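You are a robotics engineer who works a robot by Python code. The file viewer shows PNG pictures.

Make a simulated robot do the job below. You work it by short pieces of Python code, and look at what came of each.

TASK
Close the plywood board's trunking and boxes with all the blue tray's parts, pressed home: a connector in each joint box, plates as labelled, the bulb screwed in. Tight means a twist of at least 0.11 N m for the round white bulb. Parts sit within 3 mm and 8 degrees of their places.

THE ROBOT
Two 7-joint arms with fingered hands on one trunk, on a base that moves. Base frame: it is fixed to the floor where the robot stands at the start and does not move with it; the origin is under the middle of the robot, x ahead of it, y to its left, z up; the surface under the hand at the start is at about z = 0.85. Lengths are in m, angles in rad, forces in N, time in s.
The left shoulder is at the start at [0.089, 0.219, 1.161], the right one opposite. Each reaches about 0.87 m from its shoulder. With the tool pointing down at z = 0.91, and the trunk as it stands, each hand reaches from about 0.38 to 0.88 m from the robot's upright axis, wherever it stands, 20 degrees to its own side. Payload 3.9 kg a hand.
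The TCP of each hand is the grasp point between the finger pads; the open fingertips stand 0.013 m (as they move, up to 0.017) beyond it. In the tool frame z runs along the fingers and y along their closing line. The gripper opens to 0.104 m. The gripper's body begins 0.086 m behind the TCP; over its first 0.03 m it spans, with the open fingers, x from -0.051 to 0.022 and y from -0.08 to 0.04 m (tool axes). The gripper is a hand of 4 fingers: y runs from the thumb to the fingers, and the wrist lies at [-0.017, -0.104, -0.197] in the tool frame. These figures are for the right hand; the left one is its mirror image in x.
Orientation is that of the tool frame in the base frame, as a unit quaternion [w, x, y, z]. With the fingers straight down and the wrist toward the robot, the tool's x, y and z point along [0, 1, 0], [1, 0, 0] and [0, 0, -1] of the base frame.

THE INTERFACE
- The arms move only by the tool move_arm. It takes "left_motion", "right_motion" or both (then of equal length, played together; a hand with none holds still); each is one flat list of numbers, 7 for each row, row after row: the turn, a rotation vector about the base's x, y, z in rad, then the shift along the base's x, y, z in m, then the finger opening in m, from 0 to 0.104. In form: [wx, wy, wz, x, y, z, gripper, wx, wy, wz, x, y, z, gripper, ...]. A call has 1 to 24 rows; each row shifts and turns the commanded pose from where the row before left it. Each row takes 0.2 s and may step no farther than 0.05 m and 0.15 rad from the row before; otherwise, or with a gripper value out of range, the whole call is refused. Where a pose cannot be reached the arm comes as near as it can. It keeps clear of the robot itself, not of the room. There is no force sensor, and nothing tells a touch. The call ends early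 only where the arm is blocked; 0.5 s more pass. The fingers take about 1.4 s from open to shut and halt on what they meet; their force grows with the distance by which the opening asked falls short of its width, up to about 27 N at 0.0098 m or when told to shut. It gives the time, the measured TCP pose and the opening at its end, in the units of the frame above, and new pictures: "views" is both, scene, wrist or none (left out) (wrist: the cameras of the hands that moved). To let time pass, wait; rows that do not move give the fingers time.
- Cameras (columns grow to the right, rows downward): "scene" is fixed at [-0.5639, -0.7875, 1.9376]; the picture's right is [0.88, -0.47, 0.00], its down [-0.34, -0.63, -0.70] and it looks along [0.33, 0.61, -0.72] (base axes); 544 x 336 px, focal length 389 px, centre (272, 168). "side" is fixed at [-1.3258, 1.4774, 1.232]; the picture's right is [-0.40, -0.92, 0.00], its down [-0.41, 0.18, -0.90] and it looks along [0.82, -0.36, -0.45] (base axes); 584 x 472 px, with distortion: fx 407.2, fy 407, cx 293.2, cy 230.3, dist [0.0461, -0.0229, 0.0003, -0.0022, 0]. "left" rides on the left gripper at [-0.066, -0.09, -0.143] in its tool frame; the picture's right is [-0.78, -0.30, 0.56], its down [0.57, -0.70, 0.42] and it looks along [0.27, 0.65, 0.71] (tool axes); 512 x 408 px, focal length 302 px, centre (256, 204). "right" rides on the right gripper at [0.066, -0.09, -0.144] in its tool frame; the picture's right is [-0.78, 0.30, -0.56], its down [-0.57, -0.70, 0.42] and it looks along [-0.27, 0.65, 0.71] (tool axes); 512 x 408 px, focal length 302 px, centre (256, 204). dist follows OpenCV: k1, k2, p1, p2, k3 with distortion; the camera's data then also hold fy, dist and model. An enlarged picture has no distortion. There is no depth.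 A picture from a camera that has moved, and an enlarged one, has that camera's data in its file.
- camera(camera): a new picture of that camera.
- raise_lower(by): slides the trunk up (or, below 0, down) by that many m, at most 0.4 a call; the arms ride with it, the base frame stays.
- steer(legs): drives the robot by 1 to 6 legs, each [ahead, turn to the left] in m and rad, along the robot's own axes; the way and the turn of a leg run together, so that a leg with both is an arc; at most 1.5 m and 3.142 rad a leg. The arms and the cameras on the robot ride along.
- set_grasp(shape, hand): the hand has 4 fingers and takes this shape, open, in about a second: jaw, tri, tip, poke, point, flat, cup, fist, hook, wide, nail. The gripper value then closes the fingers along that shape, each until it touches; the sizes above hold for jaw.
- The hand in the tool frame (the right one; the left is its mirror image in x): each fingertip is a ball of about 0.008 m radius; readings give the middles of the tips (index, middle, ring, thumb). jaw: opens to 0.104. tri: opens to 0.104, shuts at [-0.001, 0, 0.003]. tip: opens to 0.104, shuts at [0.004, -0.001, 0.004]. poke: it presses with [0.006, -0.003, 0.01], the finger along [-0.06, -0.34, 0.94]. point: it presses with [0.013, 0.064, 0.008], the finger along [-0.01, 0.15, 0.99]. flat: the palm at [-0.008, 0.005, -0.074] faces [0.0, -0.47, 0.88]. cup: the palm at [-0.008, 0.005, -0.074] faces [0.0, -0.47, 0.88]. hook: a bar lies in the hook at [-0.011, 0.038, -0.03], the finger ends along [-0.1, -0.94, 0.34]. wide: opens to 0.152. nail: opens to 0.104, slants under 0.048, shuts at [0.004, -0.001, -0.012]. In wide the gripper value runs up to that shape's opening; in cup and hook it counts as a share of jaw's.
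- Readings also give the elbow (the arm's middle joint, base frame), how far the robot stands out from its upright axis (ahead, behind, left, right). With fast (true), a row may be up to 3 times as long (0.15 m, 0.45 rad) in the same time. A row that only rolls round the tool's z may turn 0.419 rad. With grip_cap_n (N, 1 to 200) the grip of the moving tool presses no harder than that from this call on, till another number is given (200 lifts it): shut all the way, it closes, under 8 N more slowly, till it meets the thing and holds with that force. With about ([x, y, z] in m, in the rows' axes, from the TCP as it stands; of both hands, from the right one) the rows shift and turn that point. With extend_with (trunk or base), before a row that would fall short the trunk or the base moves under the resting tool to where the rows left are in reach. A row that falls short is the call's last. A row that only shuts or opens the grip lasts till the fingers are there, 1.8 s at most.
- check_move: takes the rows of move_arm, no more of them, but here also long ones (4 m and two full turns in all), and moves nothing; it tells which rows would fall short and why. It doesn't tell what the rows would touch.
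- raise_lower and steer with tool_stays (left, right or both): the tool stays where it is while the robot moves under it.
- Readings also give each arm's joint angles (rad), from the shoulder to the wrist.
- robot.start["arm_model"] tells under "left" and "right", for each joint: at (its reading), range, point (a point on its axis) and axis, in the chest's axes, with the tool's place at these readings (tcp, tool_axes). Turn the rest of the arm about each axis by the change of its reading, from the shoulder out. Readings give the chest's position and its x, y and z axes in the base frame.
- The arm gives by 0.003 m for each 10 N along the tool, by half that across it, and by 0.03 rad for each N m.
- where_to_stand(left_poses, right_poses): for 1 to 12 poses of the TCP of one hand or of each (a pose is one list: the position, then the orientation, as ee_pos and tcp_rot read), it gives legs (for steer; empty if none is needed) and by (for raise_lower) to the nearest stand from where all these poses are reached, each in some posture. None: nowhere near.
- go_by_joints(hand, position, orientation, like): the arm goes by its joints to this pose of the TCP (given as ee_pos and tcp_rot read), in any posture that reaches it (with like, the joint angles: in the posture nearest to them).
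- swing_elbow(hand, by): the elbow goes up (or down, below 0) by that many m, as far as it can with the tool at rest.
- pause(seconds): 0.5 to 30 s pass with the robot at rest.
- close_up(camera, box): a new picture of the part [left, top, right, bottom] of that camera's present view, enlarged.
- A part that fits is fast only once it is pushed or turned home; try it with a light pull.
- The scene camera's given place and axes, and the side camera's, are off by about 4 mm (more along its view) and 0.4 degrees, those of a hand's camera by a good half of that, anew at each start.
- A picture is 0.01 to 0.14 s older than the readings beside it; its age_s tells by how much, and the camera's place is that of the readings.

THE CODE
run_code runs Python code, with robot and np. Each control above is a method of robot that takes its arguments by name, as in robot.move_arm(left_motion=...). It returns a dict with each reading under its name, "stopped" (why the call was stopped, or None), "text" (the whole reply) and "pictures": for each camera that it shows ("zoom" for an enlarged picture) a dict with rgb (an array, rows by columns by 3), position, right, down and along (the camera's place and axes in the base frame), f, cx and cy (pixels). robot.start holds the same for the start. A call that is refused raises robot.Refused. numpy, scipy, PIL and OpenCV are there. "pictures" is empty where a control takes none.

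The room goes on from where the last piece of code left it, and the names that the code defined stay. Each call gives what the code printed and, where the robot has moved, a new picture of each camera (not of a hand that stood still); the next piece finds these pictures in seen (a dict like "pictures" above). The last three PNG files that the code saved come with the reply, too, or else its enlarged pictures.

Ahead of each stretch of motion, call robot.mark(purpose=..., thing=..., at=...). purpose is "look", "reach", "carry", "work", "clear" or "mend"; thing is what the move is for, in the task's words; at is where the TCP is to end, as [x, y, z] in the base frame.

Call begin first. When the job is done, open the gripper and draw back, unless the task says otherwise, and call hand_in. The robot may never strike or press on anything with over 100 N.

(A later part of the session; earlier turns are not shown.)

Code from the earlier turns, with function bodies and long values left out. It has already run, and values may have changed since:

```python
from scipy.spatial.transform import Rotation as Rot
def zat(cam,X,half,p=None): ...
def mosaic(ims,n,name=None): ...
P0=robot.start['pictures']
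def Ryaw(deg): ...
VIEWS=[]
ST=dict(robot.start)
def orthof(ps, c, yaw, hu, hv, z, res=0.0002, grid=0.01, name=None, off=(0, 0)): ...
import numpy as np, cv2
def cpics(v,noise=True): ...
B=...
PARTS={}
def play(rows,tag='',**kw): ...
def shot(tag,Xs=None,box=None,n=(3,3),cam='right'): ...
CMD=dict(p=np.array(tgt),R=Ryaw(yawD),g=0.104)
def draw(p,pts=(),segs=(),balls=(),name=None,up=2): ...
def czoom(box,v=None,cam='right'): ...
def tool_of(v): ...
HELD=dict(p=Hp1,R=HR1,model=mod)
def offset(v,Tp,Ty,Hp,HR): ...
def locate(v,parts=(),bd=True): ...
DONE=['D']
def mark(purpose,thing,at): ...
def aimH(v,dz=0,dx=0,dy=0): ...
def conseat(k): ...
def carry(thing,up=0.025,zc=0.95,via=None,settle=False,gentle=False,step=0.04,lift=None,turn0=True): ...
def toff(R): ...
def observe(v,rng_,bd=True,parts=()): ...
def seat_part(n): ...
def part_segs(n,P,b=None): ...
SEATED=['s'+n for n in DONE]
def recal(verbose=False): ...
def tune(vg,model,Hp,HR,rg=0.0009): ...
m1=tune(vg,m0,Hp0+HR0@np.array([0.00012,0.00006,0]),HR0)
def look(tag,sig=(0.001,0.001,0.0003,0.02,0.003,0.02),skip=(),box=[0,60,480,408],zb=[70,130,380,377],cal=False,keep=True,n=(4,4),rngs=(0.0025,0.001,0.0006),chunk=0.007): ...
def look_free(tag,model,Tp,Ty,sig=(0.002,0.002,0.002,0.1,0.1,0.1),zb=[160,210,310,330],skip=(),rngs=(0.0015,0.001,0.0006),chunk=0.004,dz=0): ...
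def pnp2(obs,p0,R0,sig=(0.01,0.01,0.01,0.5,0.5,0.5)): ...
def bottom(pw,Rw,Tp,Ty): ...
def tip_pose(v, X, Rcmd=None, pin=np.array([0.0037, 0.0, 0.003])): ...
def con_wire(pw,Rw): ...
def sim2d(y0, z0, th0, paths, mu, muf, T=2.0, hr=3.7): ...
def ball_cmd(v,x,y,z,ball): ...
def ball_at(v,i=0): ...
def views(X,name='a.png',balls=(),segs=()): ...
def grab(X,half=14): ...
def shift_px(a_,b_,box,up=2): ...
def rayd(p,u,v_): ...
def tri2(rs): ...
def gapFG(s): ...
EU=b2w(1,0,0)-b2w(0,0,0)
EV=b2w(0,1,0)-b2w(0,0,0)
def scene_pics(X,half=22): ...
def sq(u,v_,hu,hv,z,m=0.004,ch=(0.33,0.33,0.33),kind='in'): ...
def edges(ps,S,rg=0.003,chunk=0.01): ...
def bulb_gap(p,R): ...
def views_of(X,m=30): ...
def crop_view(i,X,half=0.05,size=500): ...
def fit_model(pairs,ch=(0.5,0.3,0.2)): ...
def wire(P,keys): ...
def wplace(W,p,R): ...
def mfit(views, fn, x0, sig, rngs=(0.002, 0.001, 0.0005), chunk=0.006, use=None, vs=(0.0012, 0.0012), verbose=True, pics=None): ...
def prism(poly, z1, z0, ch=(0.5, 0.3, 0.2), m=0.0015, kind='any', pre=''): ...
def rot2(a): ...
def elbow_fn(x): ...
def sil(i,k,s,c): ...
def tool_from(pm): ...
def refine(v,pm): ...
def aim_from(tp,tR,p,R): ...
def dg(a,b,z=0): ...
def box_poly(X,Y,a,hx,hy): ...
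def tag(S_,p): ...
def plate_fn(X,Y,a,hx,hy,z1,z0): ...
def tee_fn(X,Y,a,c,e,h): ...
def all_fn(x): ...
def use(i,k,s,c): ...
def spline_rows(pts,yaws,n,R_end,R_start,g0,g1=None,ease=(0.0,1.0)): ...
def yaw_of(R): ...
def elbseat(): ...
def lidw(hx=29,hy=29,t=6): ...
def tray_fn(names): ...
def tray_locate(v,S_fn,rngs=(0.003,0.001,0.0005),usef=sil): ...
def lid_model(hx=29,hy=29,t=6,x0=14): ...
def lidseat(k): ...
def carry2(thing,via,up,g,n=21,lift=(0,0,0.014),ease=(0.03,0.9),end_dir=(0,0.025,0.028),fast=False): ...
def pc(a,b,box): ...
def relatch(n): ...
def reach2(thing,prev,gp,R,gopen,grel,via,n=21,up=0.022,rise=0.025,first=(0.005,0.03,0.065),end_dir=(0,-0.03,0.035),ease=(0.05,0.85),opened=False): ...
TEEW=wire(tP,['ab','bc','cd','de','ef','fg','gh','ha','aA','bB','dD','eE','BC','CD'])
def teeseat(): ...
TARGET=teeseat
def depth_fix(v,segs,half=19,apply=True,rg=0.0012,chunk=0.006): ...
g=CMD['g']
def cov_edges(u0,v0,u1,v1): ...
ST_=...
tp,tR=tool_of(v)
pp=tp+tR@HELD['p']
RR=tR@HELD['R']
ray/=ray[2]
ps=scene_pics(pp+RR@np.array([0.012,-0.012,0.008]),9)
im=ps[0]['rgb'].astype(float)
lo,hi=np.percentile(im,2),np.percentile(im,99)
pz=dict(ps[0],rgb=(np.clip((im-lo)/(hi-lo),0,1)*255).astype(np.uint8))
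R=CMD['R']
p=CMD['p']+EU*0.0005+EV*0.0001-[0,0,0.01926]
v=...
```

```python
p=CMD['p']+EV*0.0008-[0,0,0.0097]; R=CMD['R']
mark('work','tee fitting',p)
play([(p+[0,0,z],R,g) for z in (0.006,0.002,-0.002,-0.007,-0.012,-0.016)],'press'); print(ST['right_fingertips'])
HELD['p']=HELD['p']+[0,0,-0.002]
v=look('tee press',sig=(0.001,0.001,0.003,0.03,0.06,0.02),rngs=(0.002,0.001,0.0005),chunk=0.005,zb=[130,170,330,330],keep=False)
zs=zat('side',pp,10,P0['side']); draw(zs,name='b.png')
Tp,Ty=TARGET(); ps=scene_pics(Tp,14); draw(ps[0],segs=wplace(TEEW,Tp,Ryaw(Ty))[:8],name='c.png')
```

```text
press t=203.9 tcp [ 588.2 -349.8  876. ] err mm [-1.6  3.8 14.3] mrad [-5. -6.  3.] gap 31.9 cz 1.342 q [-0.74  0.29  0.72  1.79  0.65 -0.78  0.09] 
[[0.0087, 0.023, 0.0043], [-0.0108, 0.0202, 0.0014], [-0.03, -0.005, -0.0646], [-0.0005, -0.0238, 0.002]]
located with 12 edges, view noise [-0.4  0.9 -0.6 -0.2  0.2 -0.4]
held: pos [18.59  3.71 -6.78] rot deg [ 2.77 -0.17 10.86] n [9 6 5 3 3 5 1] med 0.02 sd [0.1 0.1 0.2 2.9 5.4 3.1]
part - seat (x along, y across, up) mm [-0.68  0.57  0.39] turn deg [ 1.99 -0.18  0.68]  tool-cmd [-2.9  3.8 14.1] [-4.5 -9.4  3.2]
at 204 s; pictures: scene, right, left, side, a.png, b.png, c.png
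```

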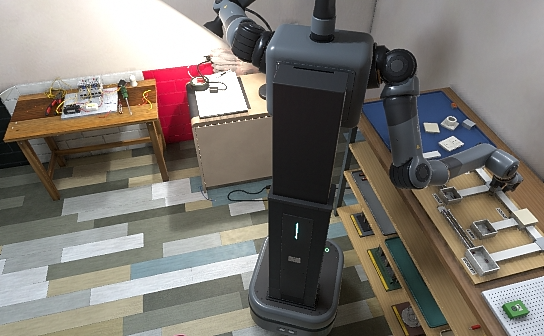

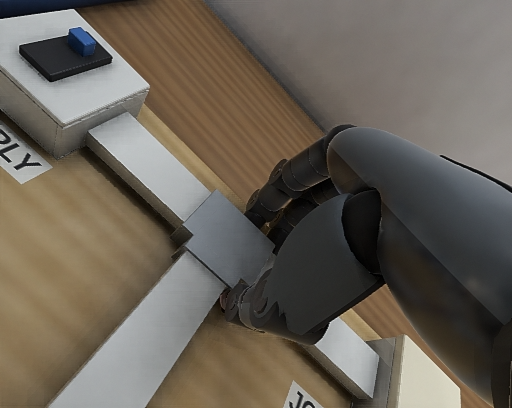

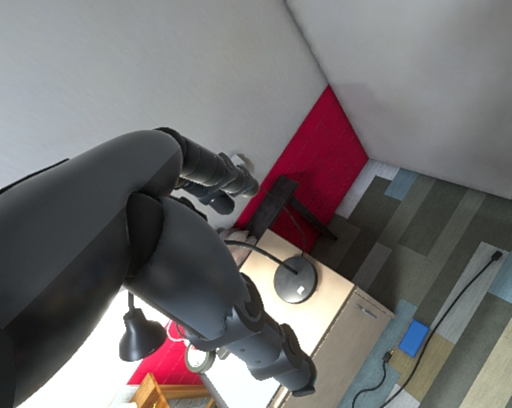

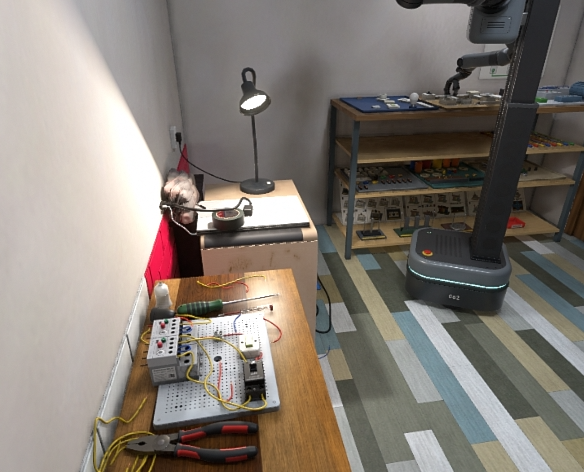

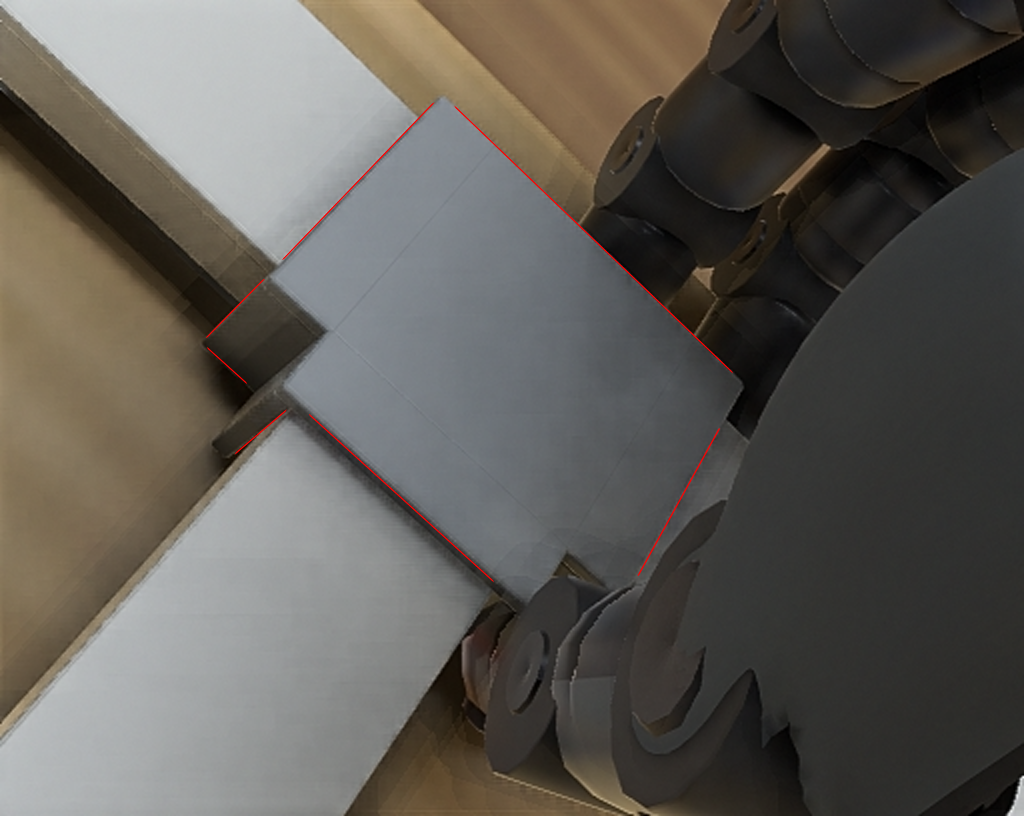

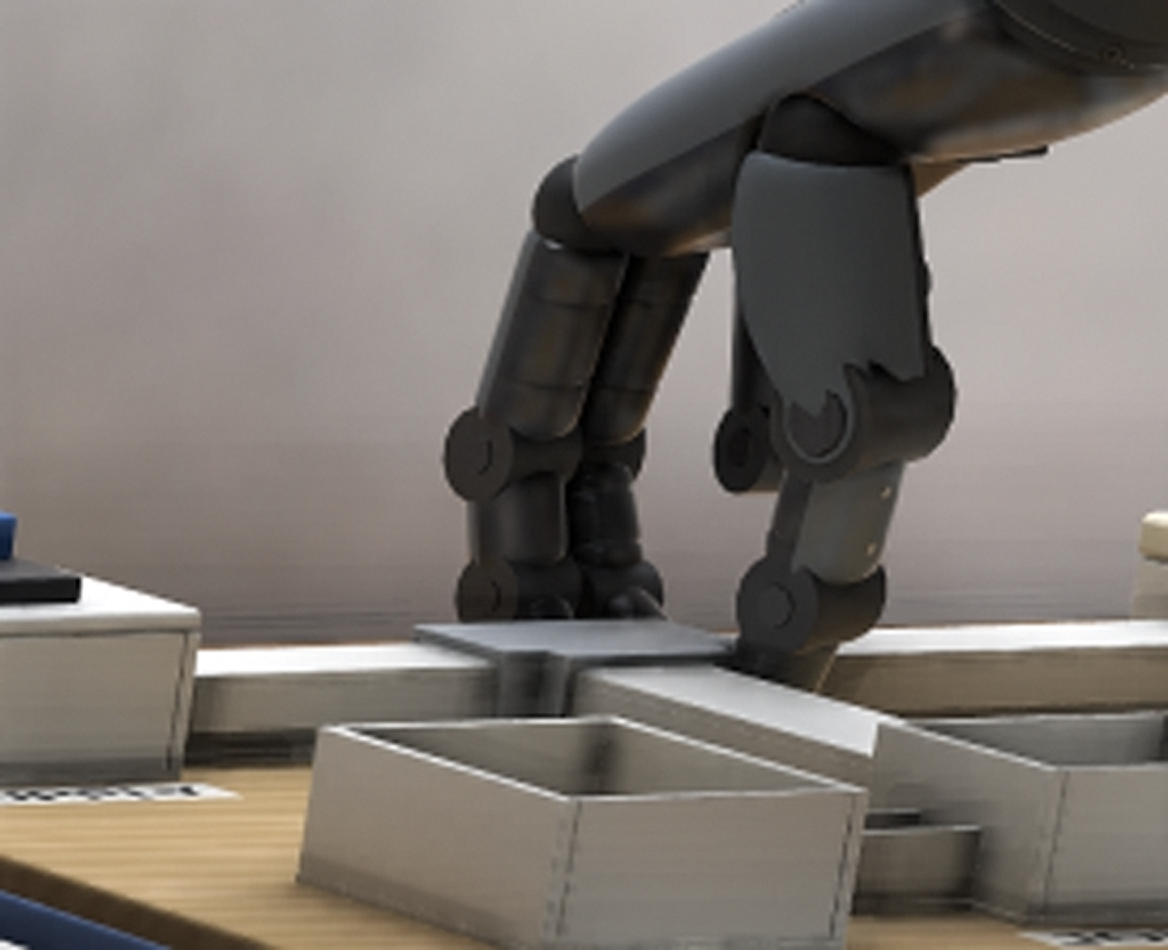

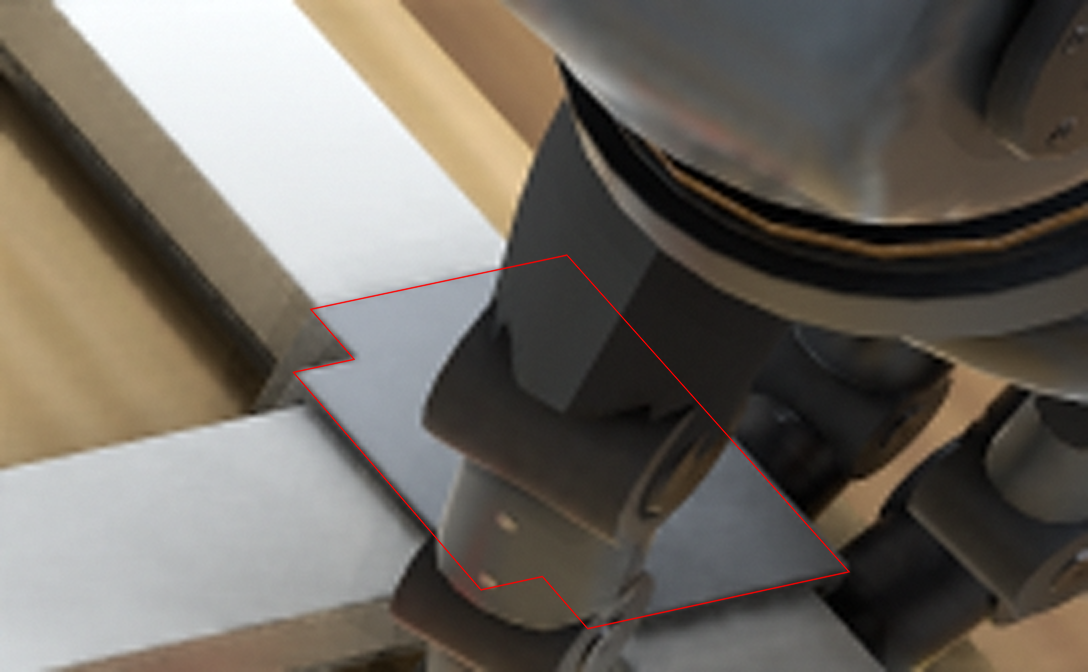

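```python
ps0,zs0=ps,zs
play([(p+[0,0,-0.007],R,g),(p+[0,0,0.003],R,g)],'pull')
HELD['p']=HELD['p']+[0,0,0.001]
v=look('tee pull',sig=(0.001,0.001,0.003,0.03,0.06,0.02),rngs=(0.002,0.001,0.0005),chunk=0.005,zb=[130,170,330,330],keep=False)
zs=zat('side',pp,10,P0['side']); draw(zs,name='b.png')
ps=scene_pics(Tp,14); draw(ps[0],segs=wplace(TEEW,Tp,Ryaw(Ty))[:8],name='c.png')
print(pc(ps0[0],ps[0],(270,280,400,420)),pc(ps0[0],ps[0],(760,520,860,600)),pc(zs0,zs,(400,610,450,660)),pc(zs0,zs,(490,635,600,680)))
```

```text
pull t=204.8 tcp [ 585.5 -350.7  880.1] err mm [-4.3  2.9 -0.6] mrad [-0.  1.  0.] gap 28.4 cz 1.342 q [-0.76  0.29  0.72  1.82  0.66 -0.8   0.1 ] 
located with 12 edges, view noise [-0.4  0.7 -0.5  0.1 -0.2 -1.7]
held: pos [19.01  3.5  -4.64] rot deg [ 0.43 -1.91 10.59] n [7 6 5 3 3 5 1] med 0.02 sd [0.1 0.1 0.2 3.1 5.9 3.1]
part - seat (x along, y across, up) mm [ 0.45 -0.47  3.26] turn deg [ 0.01 -1.61  0.83]  tool-cmd [-3.6  4.7  0.1] [-1.3 -0.9  1.2]
(array([  5.2, -10.3]), 0.47) (array([-28.7,  15.6]), -0.1) (array([14.3,  3.3]), 0.13) (array([-0.4, -8. ]), 0.63)
at 205 s; pictures: scene, right, left, side, a.png, b.png, c.png
```

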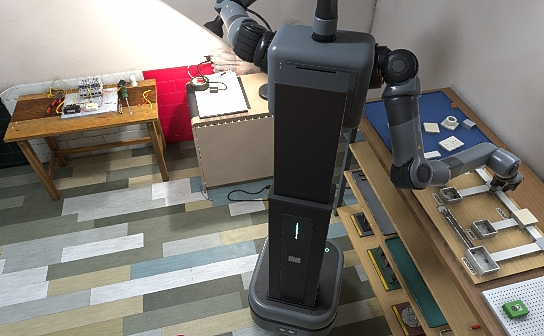

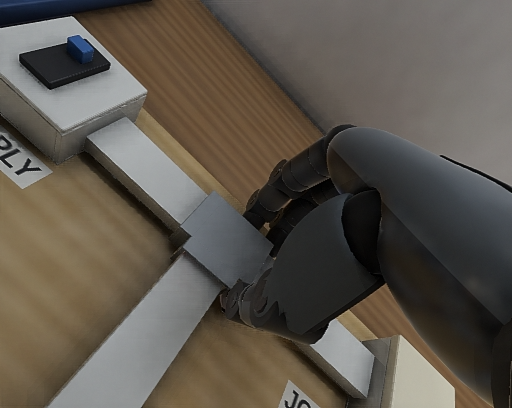

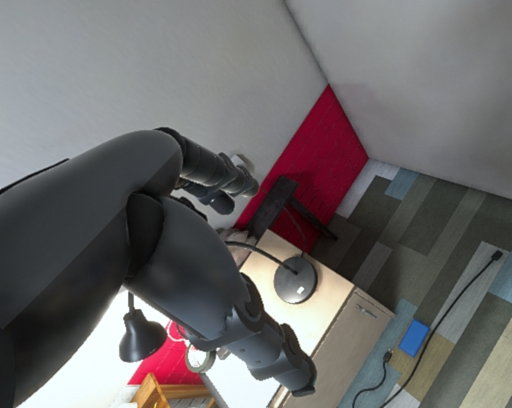

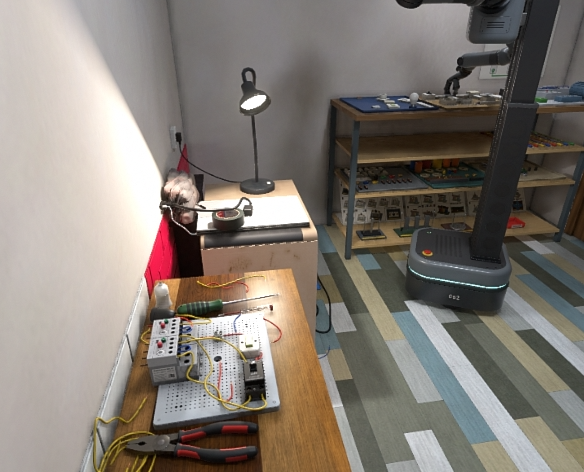

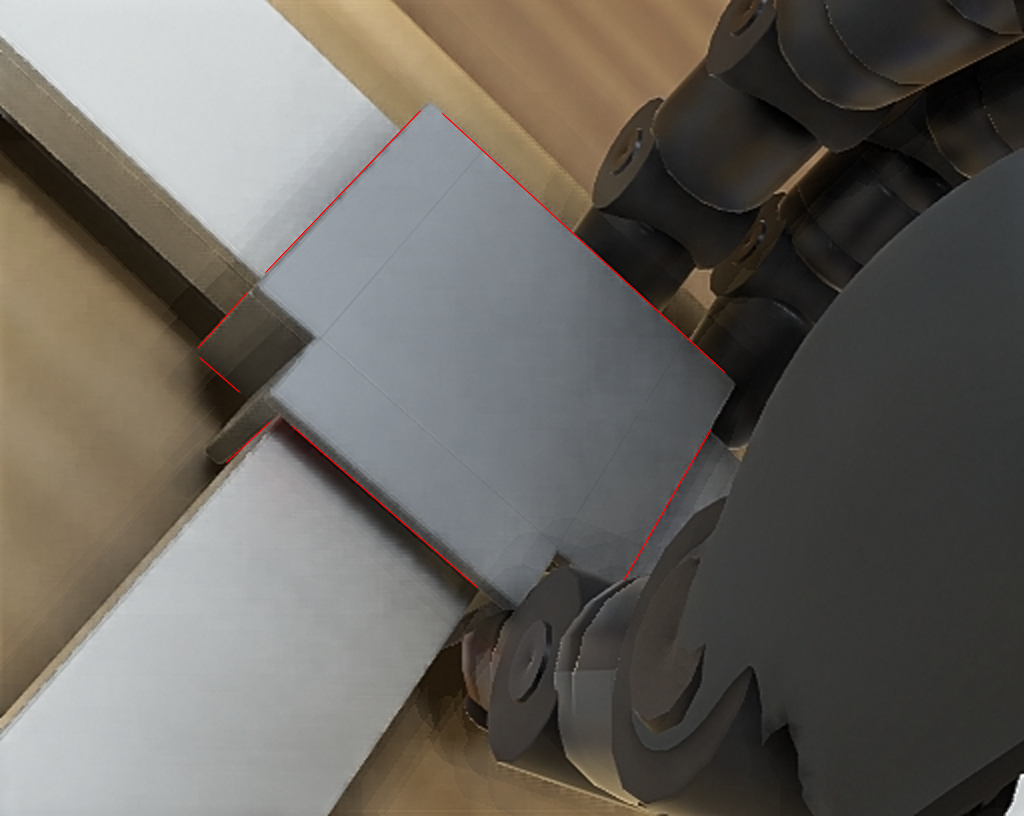

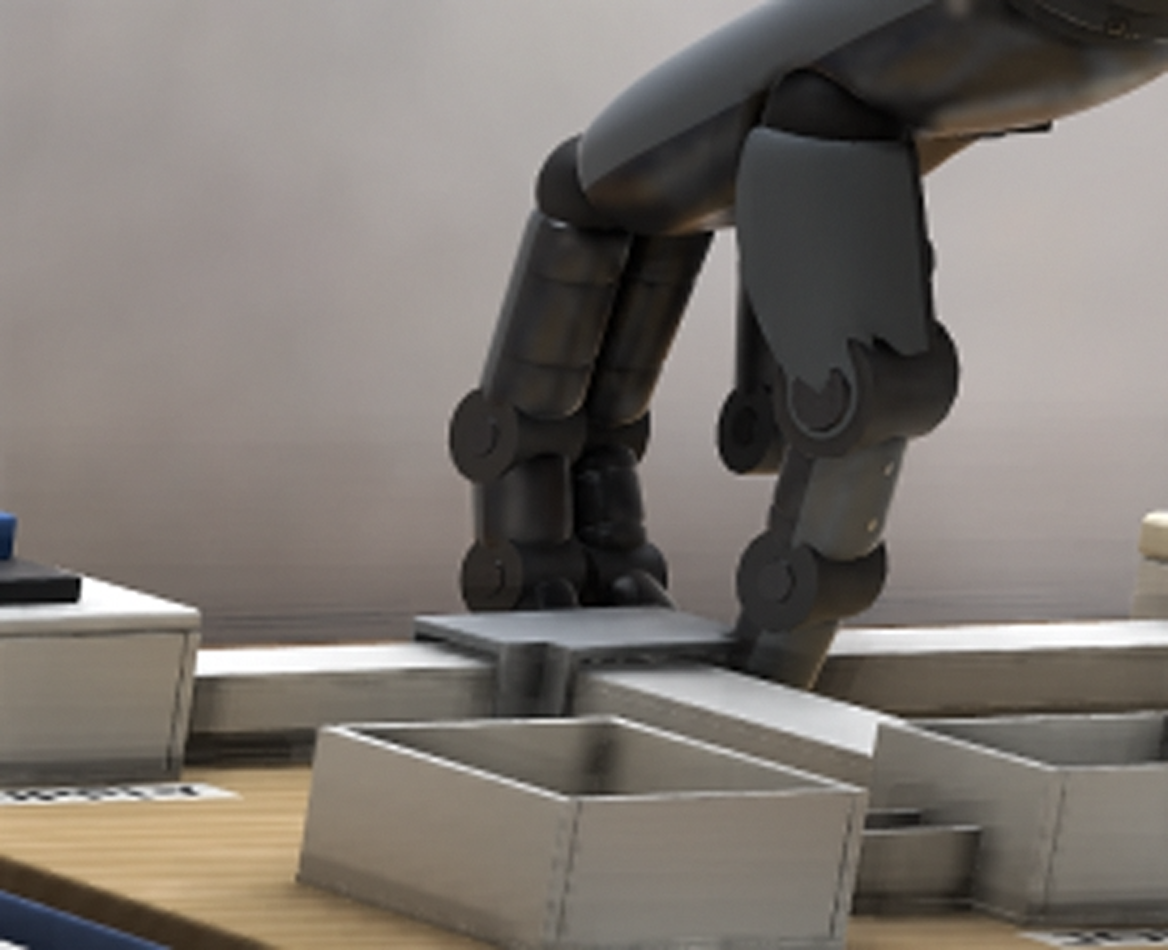

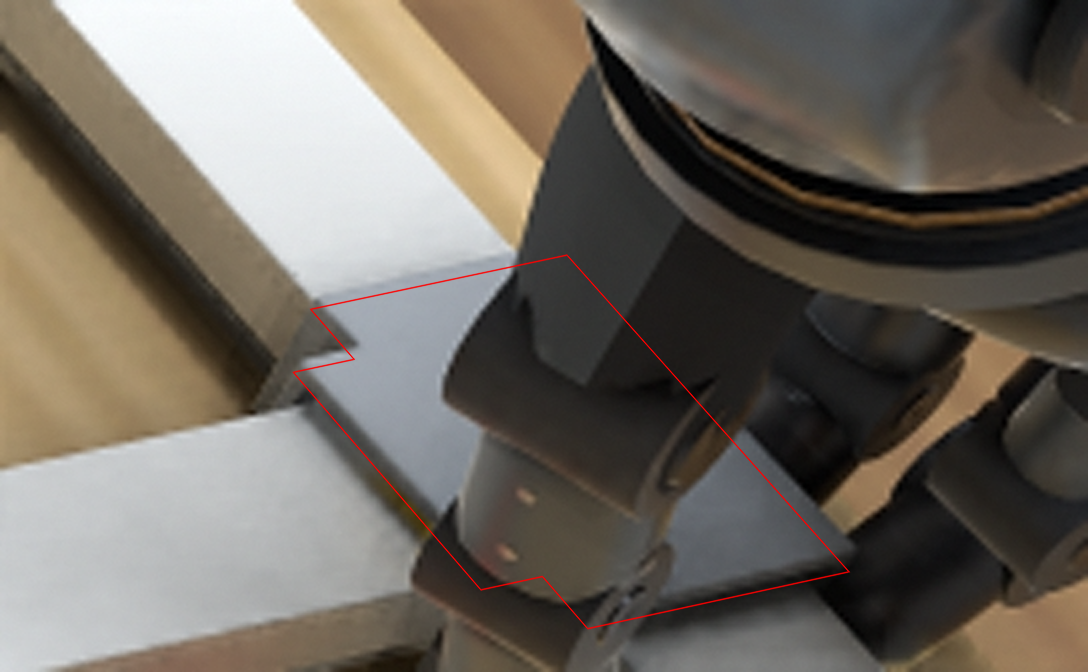

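```python
mark('mend','tee fitting',Tp+[0,0,0.012])
c0=CMD['p'].copy(); R=CMD['R']; off=tool_of(v)[0]-CMD['p']
play([(c0-[0,0,0.0018],R,g),(c0-[0,0,0.0018],R,0.045)],'open')
RP=Ryaw(-4)@Rot.from_rotvec([-0.04,0,0]).as_matrix()
pP=Tp+[0,0,0.0012+0.0112]+RP[:,0]*0.001-RP[:,1]*0.002-off*[1,1,0]
h=pP[2]+0.006
rows=[(np.r_[c0[:2],h-0.008],R,0.045),(np.r_[c0[:2]*0.85+pP[:2]*0.15,h+0.002],R,0.045),(np.r_[c0[:2]*0.3+pP[:2]*0.7,h+0.002],RP,0.025),(pP+[0,0,0.005],RP,0.012)]
play(rows,'over'); print(ST['right_fingertips'])
zs0=zat('side',pp,10,P0['side']); draw(zs0,name='b.png')
ps0=scene_pics(Tp,14); draw(ps0[0],segs=wplace(TEEW,Tp,Ryaw(Ty))[:8],name='c.png')
v=shot('tee over',box=[0,60,480,408],n=(4,4)); v['skip']=['t'+k for k in DONE]+DONE; locate(v,parts=SEATED); tp,tR=tool_of(v); print('tool over tee',np.round(Ryaw(Ty).T@(tp-Tp)*1e3,1))
draw(czoom([130,170,330,330],v),segs=wplace(TEEW,Tp,Ryaw(Ty))[:8],name='a.png')
```

```text
open t=206.5 tcp [ 585.5 -351.   880.1] err mm [-4.3  2.6  1.2] mrad [1. 3. 3.] gap 44.6 cz 1.342 q [-0.76  0.29  0.72  1.82  0.66 -0.8   0.1 ] 
over t=207.8 tcp [ 589.2 -331.   901.4] err mm [-3.2  3.1  1.7] mrad [6. 4. 1.] gap 12.8 cz 1.342 q [-0.74  0.24  0.72  1.92  0.55 -0.84  0.2 ] 
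[[0.0074, 0.0139, 0.004], [-0.0113, 0.0144, 0.004], [-0.0292, -0.0071, -0.0539], [-0.0007, -0.0172, 0.0028]]
located with 14 edges, view noise [-1.   0.4 -0.7 -0.1 -0.6 -0.8]
tool over tee [  1.6  -2.2 -19.5]
at 208 s; pictures: scene, right, side, b.png, c.png, a.png
```

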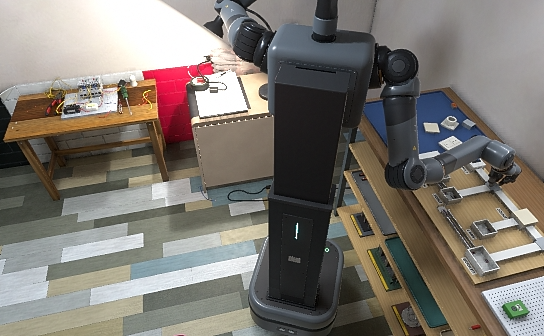

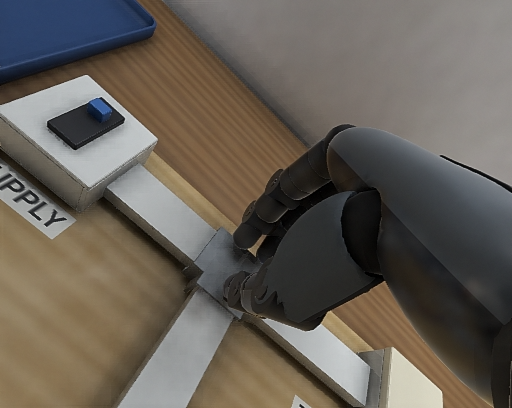

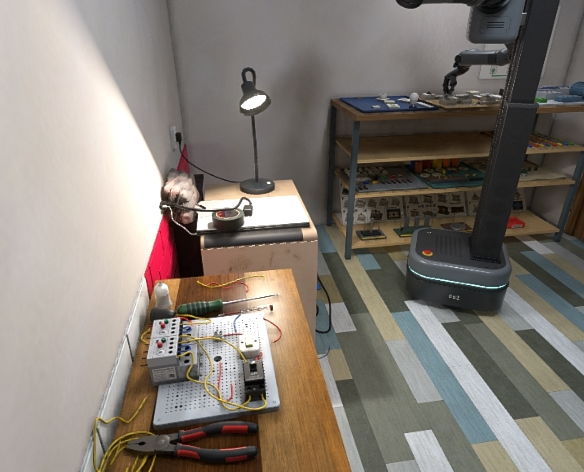

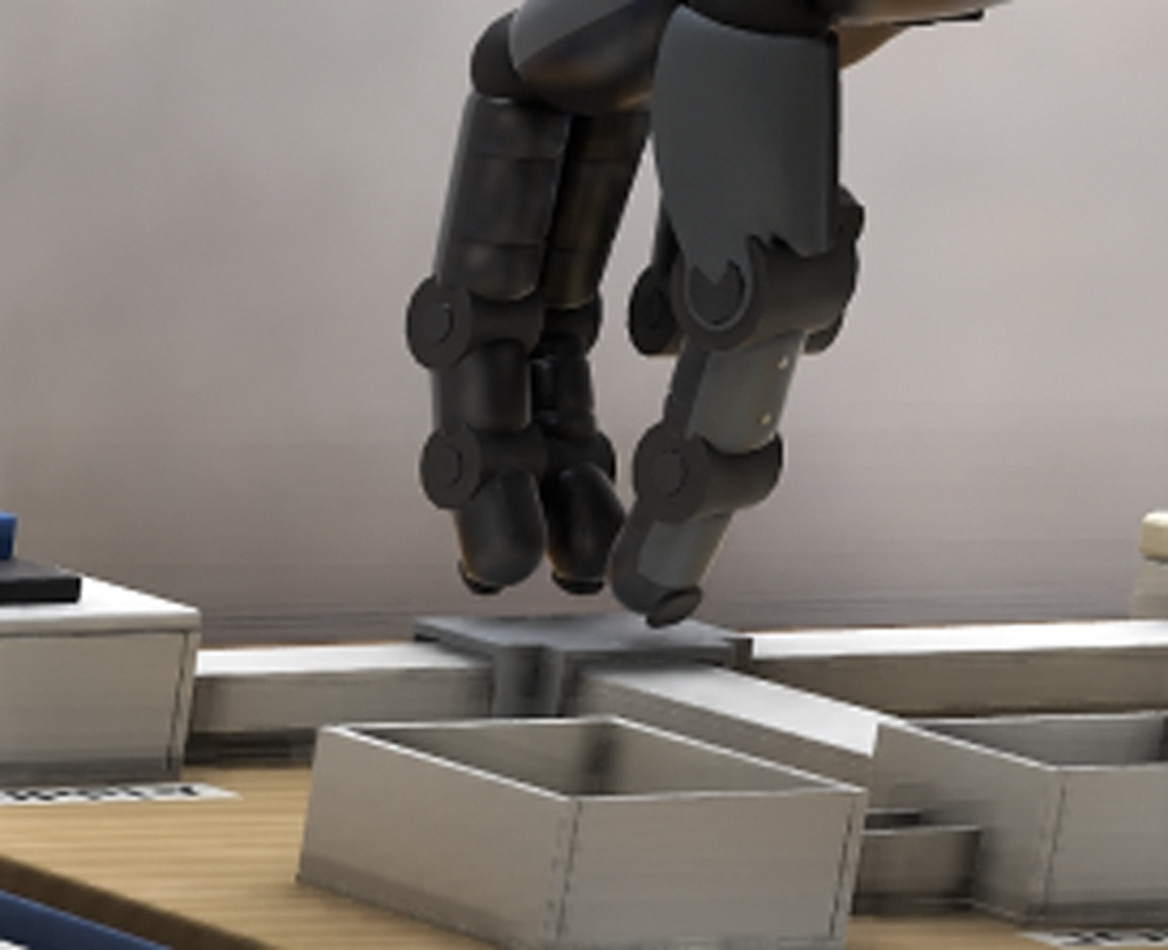

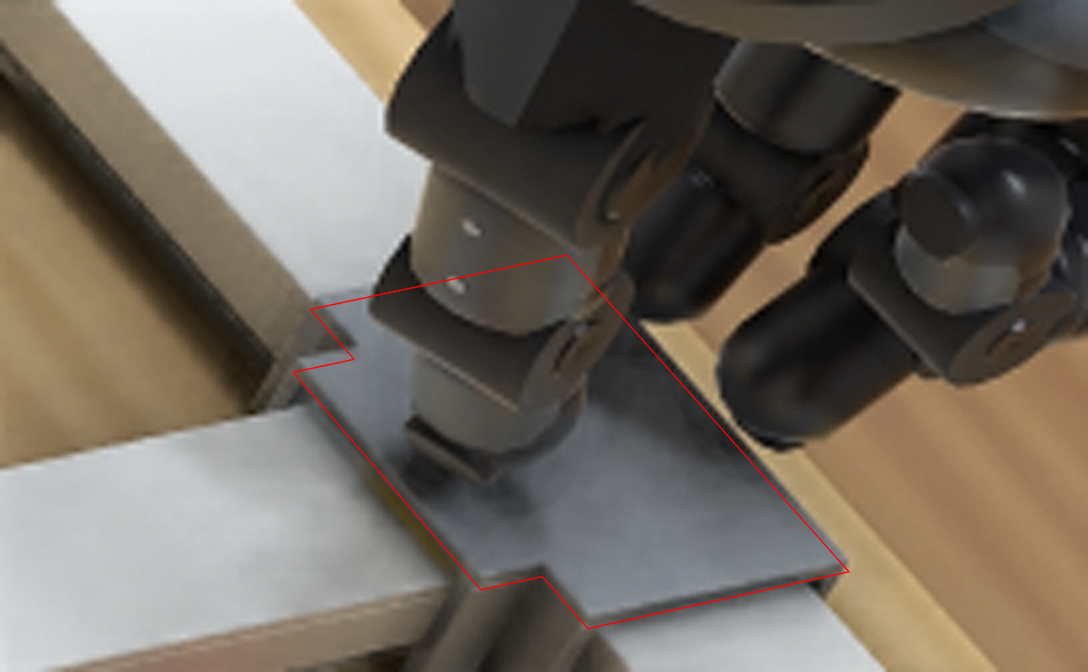

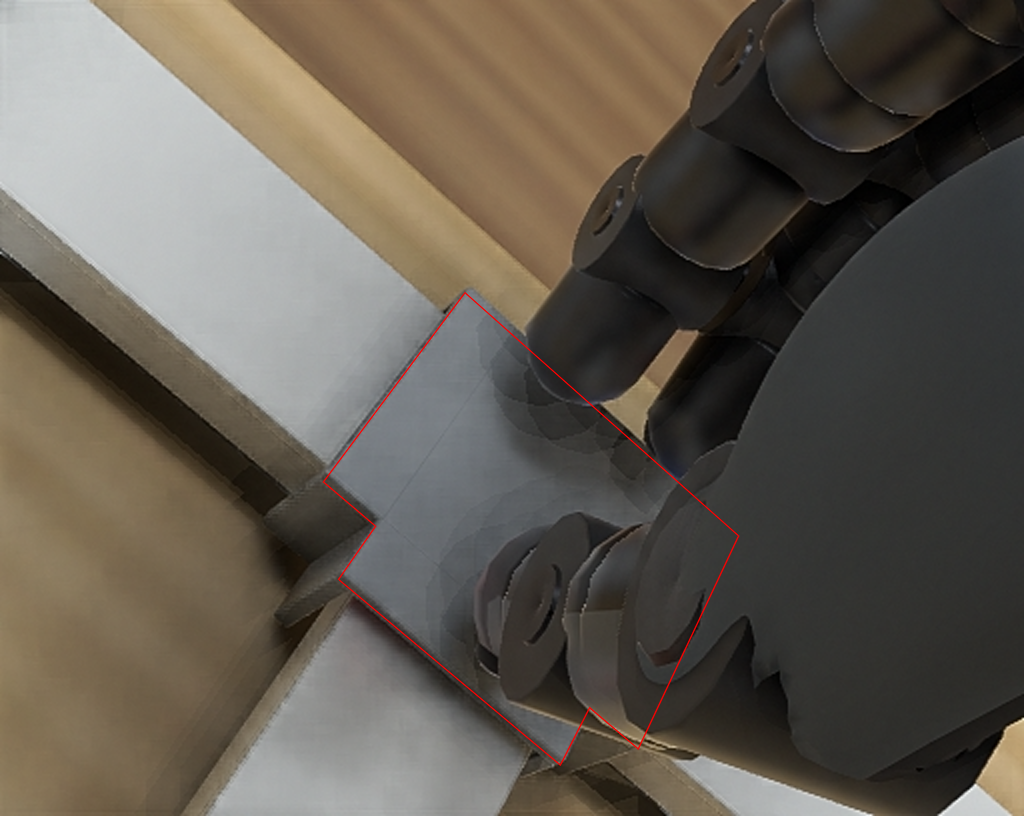

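```python
mark('work','tee fitting',Tp+[0,0,0.0115])
c0=CMD['p']-[0,0,0.008]-EU*0.001
play([(c0+[0,0,z],RP,0.012) for z in (0.002,-0.003,-0.008,-0.012,-0.015)],'press'); print(ST['right_fingertips'])
zs1=zat('side',pp,10,P0['side']); draw(zs1,name='b.png')
ps1=scene_pics(Tp,14); draw(ps1[0],segs=wplace(TEEW,Tp,Ryaw(Ty))[:8],name='c.png')
print(pc(ps0[0],ps1[0],(270,280,380,420)),pc(ps0[0],ps1[0],(760,520,870,610)))
```

```text
press t=209.2 tcp [ 587.1 -329.2  895.6] err mm [-4.3  4.7 18.9] mrad [-0. -1.  3.] gap 12.5 cz 1.343 q [-0.73  0.24  0.72  1.89  0.54 -0.82  0.18] 
[[0.0069, 0.0133, 0.0041], [-0.011, 0.0139, 0.0049], [-0.0292, -0.0071, -0.0539], [-0.0004, -0.0124, 0.0015]]
(array([-0.1, 10.3]), 0.47) (array([2.6, 7.9]), 0.52)
at 209 s; pictures: scene, right, left, side, b.png, c.png
```

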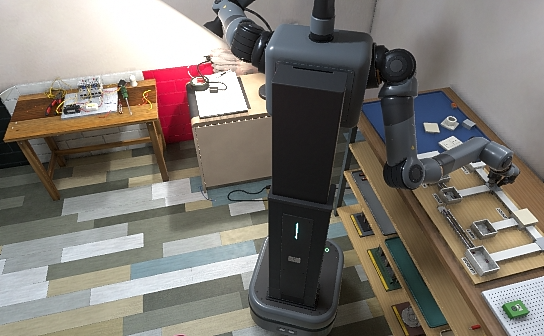

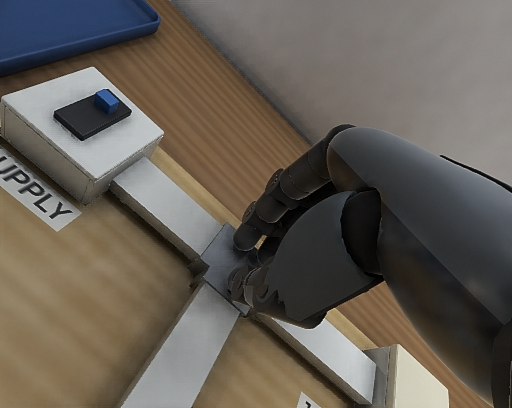

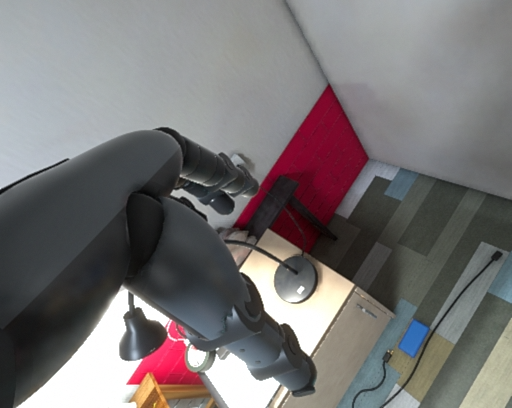

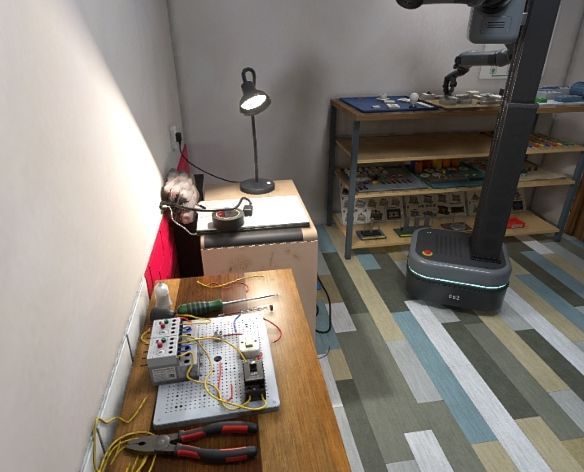

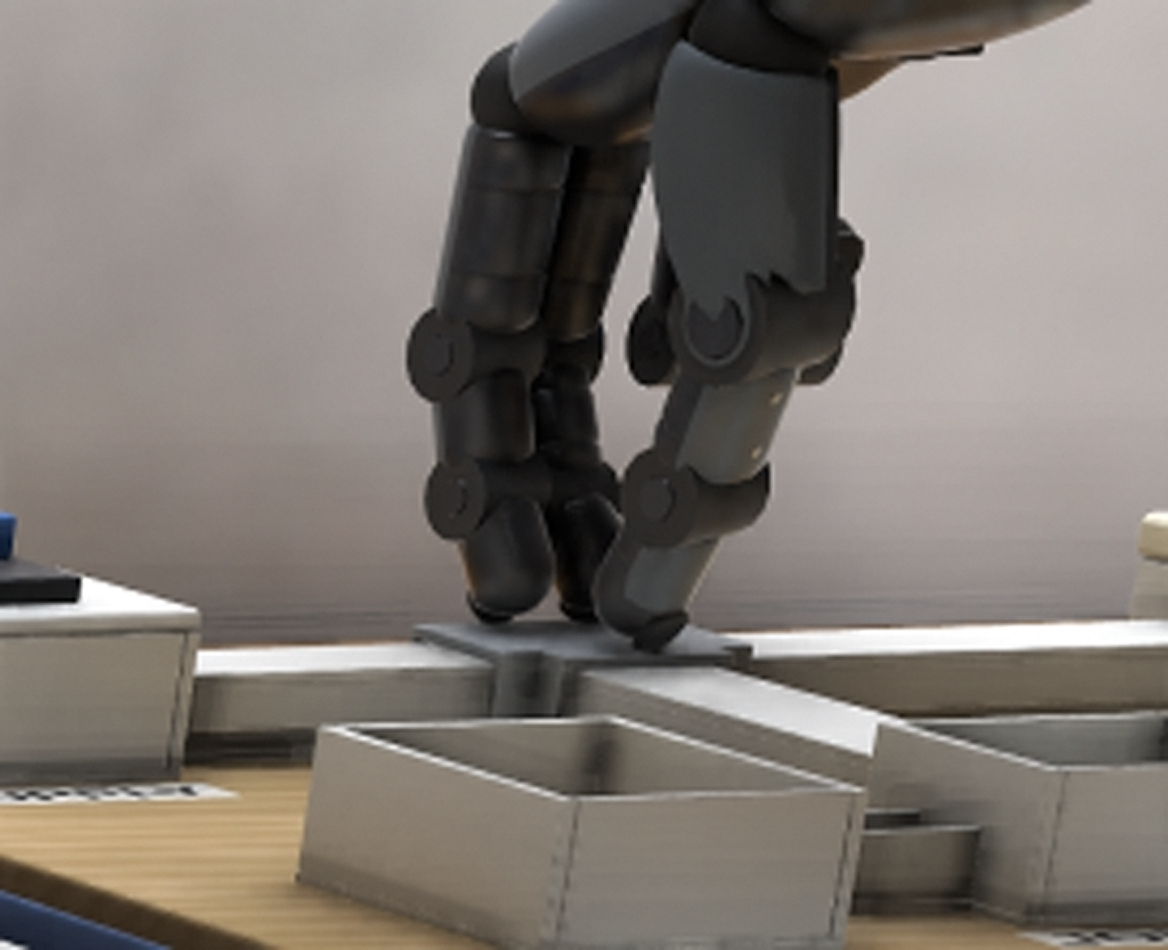

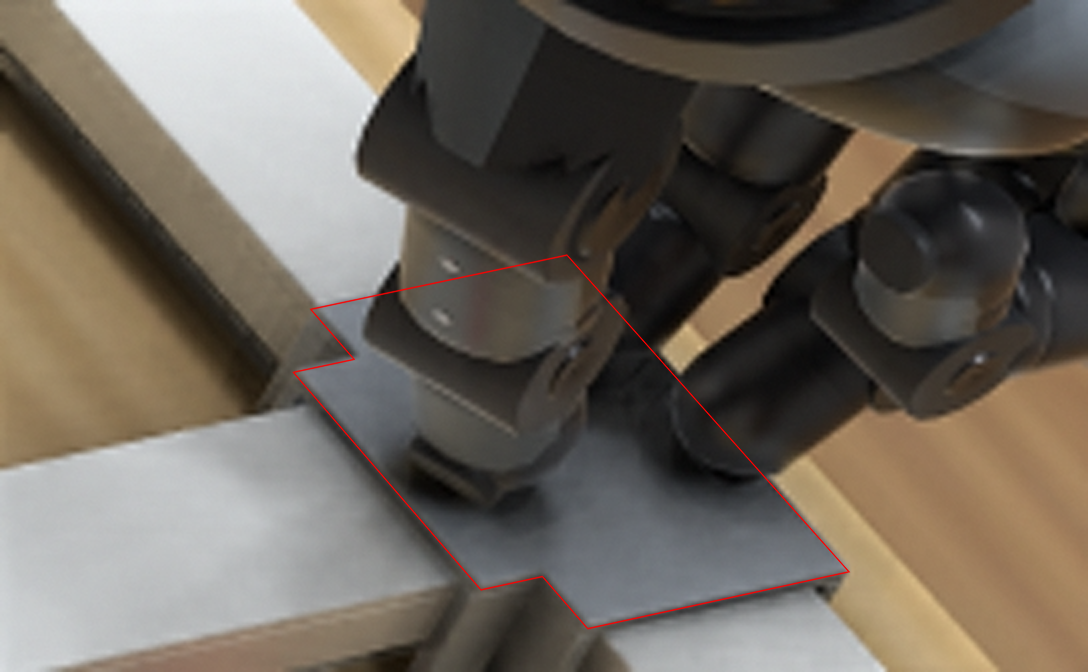

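```python
print(PARTS['con1'], conseat(1), conseat(2))
XC1=np.array([PARTS['con1']['x'],PARTS['con1']['y'],B['zf']+0.008])
vs_=views_of(XC1)[:14]
for o in vs_: print(o)
print([(np.round(s[0]*1e3,1).tolist(),np.round(s[1]*1e3,1).tolist(),s[2],s[4].tolist(),s[5]) for s in m1])
C_=[crop_view(o[1],XC1,0.035) for o in vs_[:9]]; mosaic([c['rgb'] for c in C_],3,'a.png')
```

```text
{'x': 0.8489584, 'y': 0.1041112, 'yaw': np.float64(1.2740903539558606), 'L': 0.03, 'W': 0.018, 'z': np.float64(0.8658737044390301)} (array([ 0.41822875, -0.28967185,  0.88064143]), np.float64(-13.326432357911859)) (array([ 0.55492367, -0.48165449,  0.88064143]), np.float64(-13.326432357911859))
(np.float64(5.54319361923927), 42, 3, 'con2 grip2', 'right')
(np.float64(5.4930244233670305), 41, 3, 'con2 grip', 'right')
(np.float64(4.825640845031284), 19, 15, 'B grip', 'right')
(np.float64(4.22780068438946), 18, 15, 'B pre', 'right')
(np.float64(3.8469287543554005), 40, 11, 'con2 pre', 'right')
(np.float64(3.2992703836498665), 34, 13, 'C grip', 'right')
(np.float64(3.1046835580330456), 33, 9, 'C pre', 'right')
(np.float64(2.8399127717523722), 81, 14, 'lid1 grip', 'right')
(np.float64(2.7920644133719783), 5, 0, 'up', 'right')
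(np.float64(2.7037380440445182), 80, 14, 'lid1 pre', 'right')
(np.float64(2.598295913183789), 4, 1, 'up', 'left')
(np.float64(2.539503390443311), 6, 7, 'h48', 'right')
(np.float64(2.1932859817240327), 10, 7, 'D grip', 'right')
(np.float64(2.089006347555903), 9, 4, 'D pre', 'right')
[([7.0, 7.8, 0.0], [12.0, 7.8, 0.0], 'in', [0.0, -1.0, 0.0], (1, 0, -1)), ([-12.0, 7.7, 0.0], [-7.0, 7.7, 0.0], 'in', [0.0, -1.0, 0.0], (1, 0, -1)), ([6.2, -6.5, 0.0], [6.2, 5.5, 0.0], 'in', [1.0, 0.0, 0.0], (1, 0, -1)), ([-3.3, -3.0, 0.0], [-3.3, 5.5, 0.0], 'in', [1.0, 0.0, 0.0], (1, 0, -1)), ([-12.8, -2.0, 0.0], [-12.8, 5.5, 0.0], 'in', [1.0, 0.0, 0.0], (1, 0, -1)), ([12.8, -6.5, 2.8], [12.8, 6.5, 2.8], 'in', [-1.0, 0.0, 0.0], (1, 0, -1)), ([7.0, -7.6, 2.8], [12.0, -7.6, 2.8], 'in', [0.0, 1.0, 0.0], (1, 0, -1)), ([6.0, -8.8, 14.7], [13.8, -8.8, 14.7], 'any', [0.0, 1.0, 0.0], (0.5, 0.4, 0.1)), ([14.7, -7.5, 14.7], [14.7, 7.5, 14.7], 'any', [-1.0, 0.0, 0.0], (0.5, 0.4, 0.1)), ([14.8, 8.5, 4.5], [14.8, 8.5, 13.5], 'any', [0.0, -1.0, 0.0], (0.5, 0.4, 0.1))]
at 209 s; pictures: a.png
```

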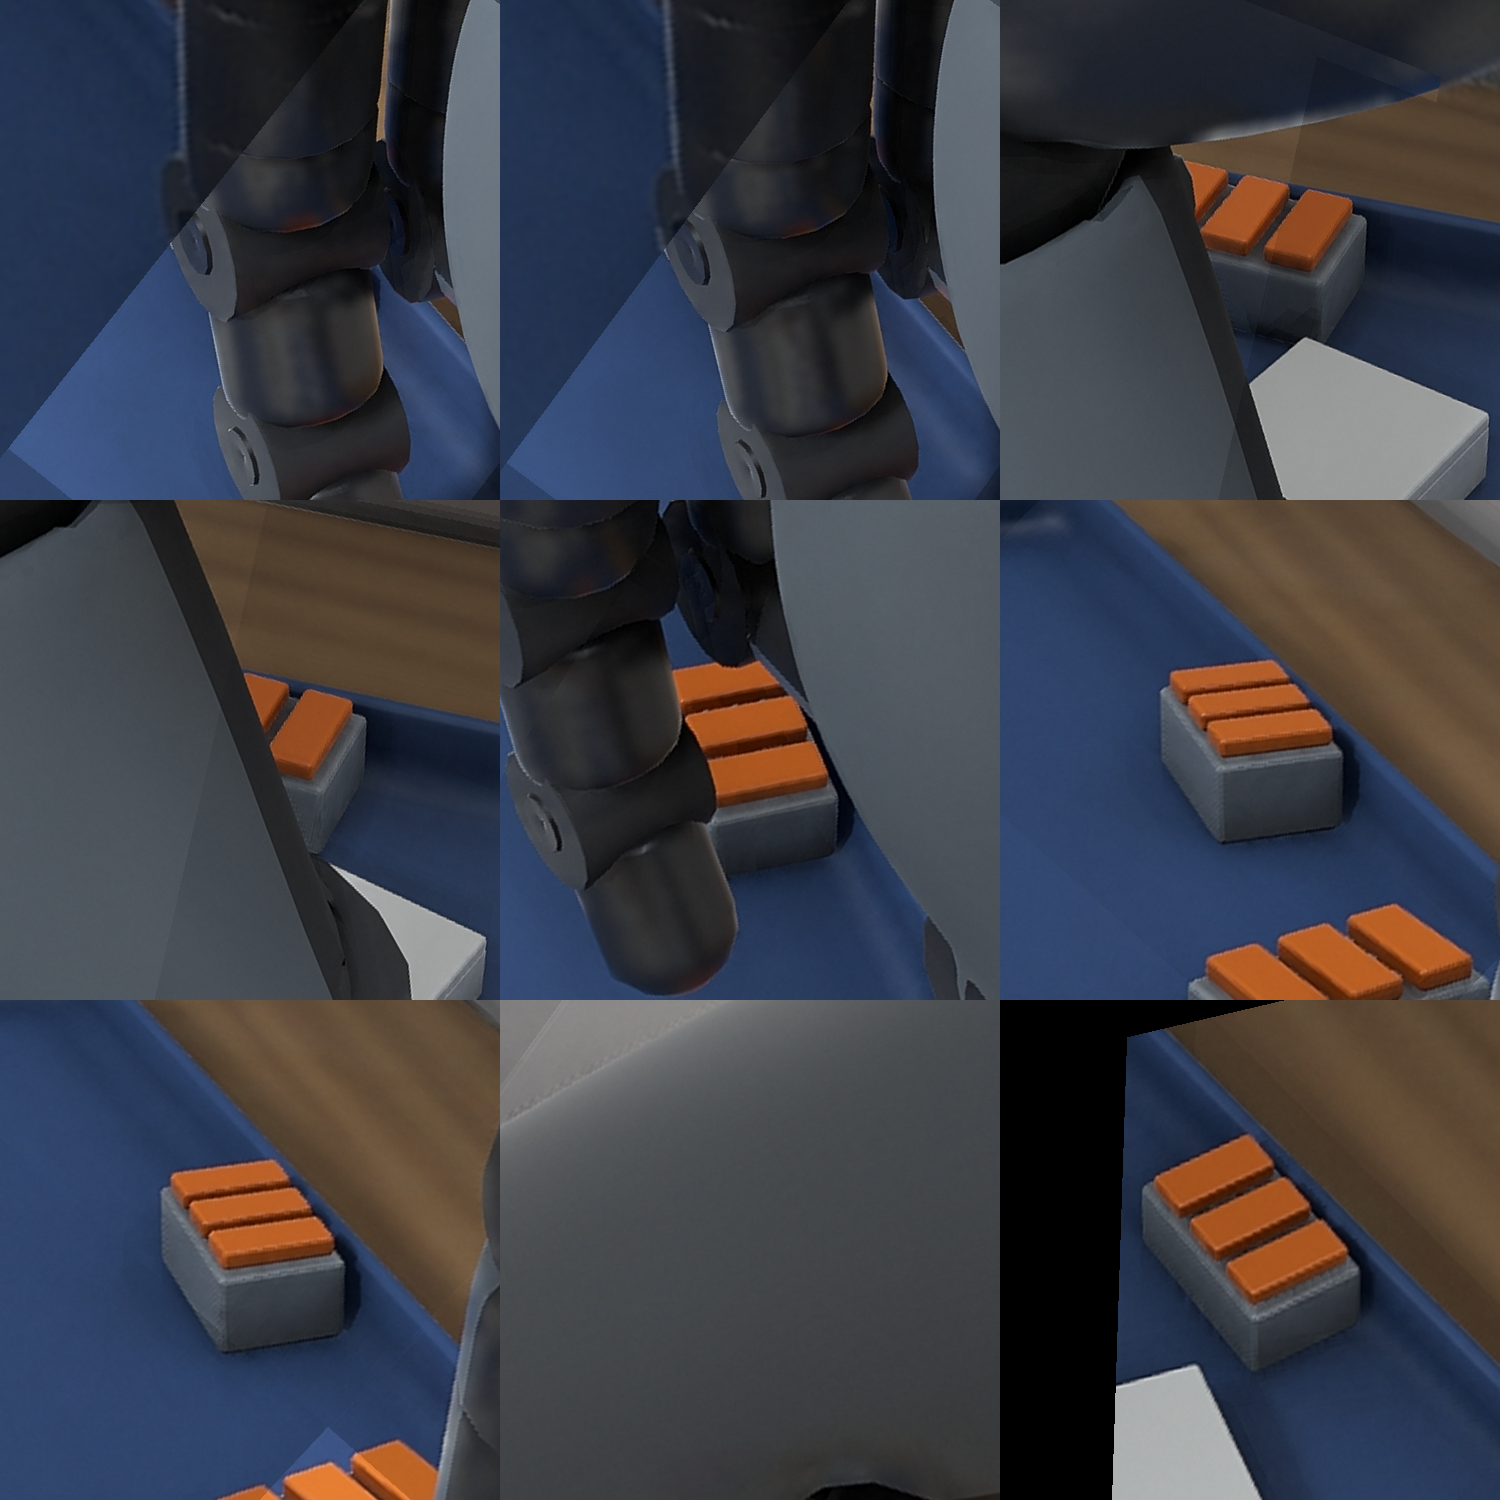

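```python
for i in range(40,51):
    tp_,tR_=tool_of(VIEWS[i]); print(i,VIEWS[i]['tag'],np.round(tp_*1e3,1),'over floor',round((tp_[2]-B['zf'])*1e3,1),'over rim',round((tp_[2]-B['zb'])*1e3,1))
ims=[orthof(cpics(VIEWS[i]),(XC1[0],XC1[1]),np.radians(-17),0.03,0.03,B['zf']+0.011,res=0.0001,grid=0.005) for i in (4,6)]
mosaic(ims,2,'a.png')
C_=[crop_view(i,tool_of(VIEWS[i])[0]+[0,0,-0.006],0.035) for i in (41,42,46,47)]; mosaic([c['rgb'] for c in C_],2,'b.png')
```

```text
40 con2 pre [817.3  37.3 897.4] over floor 43.2 over rim 7.7
41 con2 grip [818.9  32.7 875.6] over floor 21.4 over rim -14.1
42 con2 grip2 [820.8  33.3 871.2] over floor 17.0 over rim -18.5
43 con2 hover [ 548.4 -482.9  911.6] over floor 57.4 over rim 21.9
44 seated1 [-519.5 -699.3 1784.9] over floor 930.8 over rim 895.3
45 con2 low [ 553.7 -484.8  895.5] over floor 41.4 over rim 5.9
46 con2 low2 [ 552.9 -485.   892.3] over floor 38.1 over rim 2.6
47 con2 in [ 553.2 -485.5  892.5] over floor 38.3 over rim 2.9
48 con2 in [ 553.2 -485.7  892.9] over floor 38.7 over rim 3.2
49 con2 in [ 551.1 -483.8  894.6] over floor 40.4 over rim 5.0
50 con2 side [ 550.3 -483.6  927.6] over floor 73.4 over rim 38.0
at 209 s; pictures: a.png, b.png
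```

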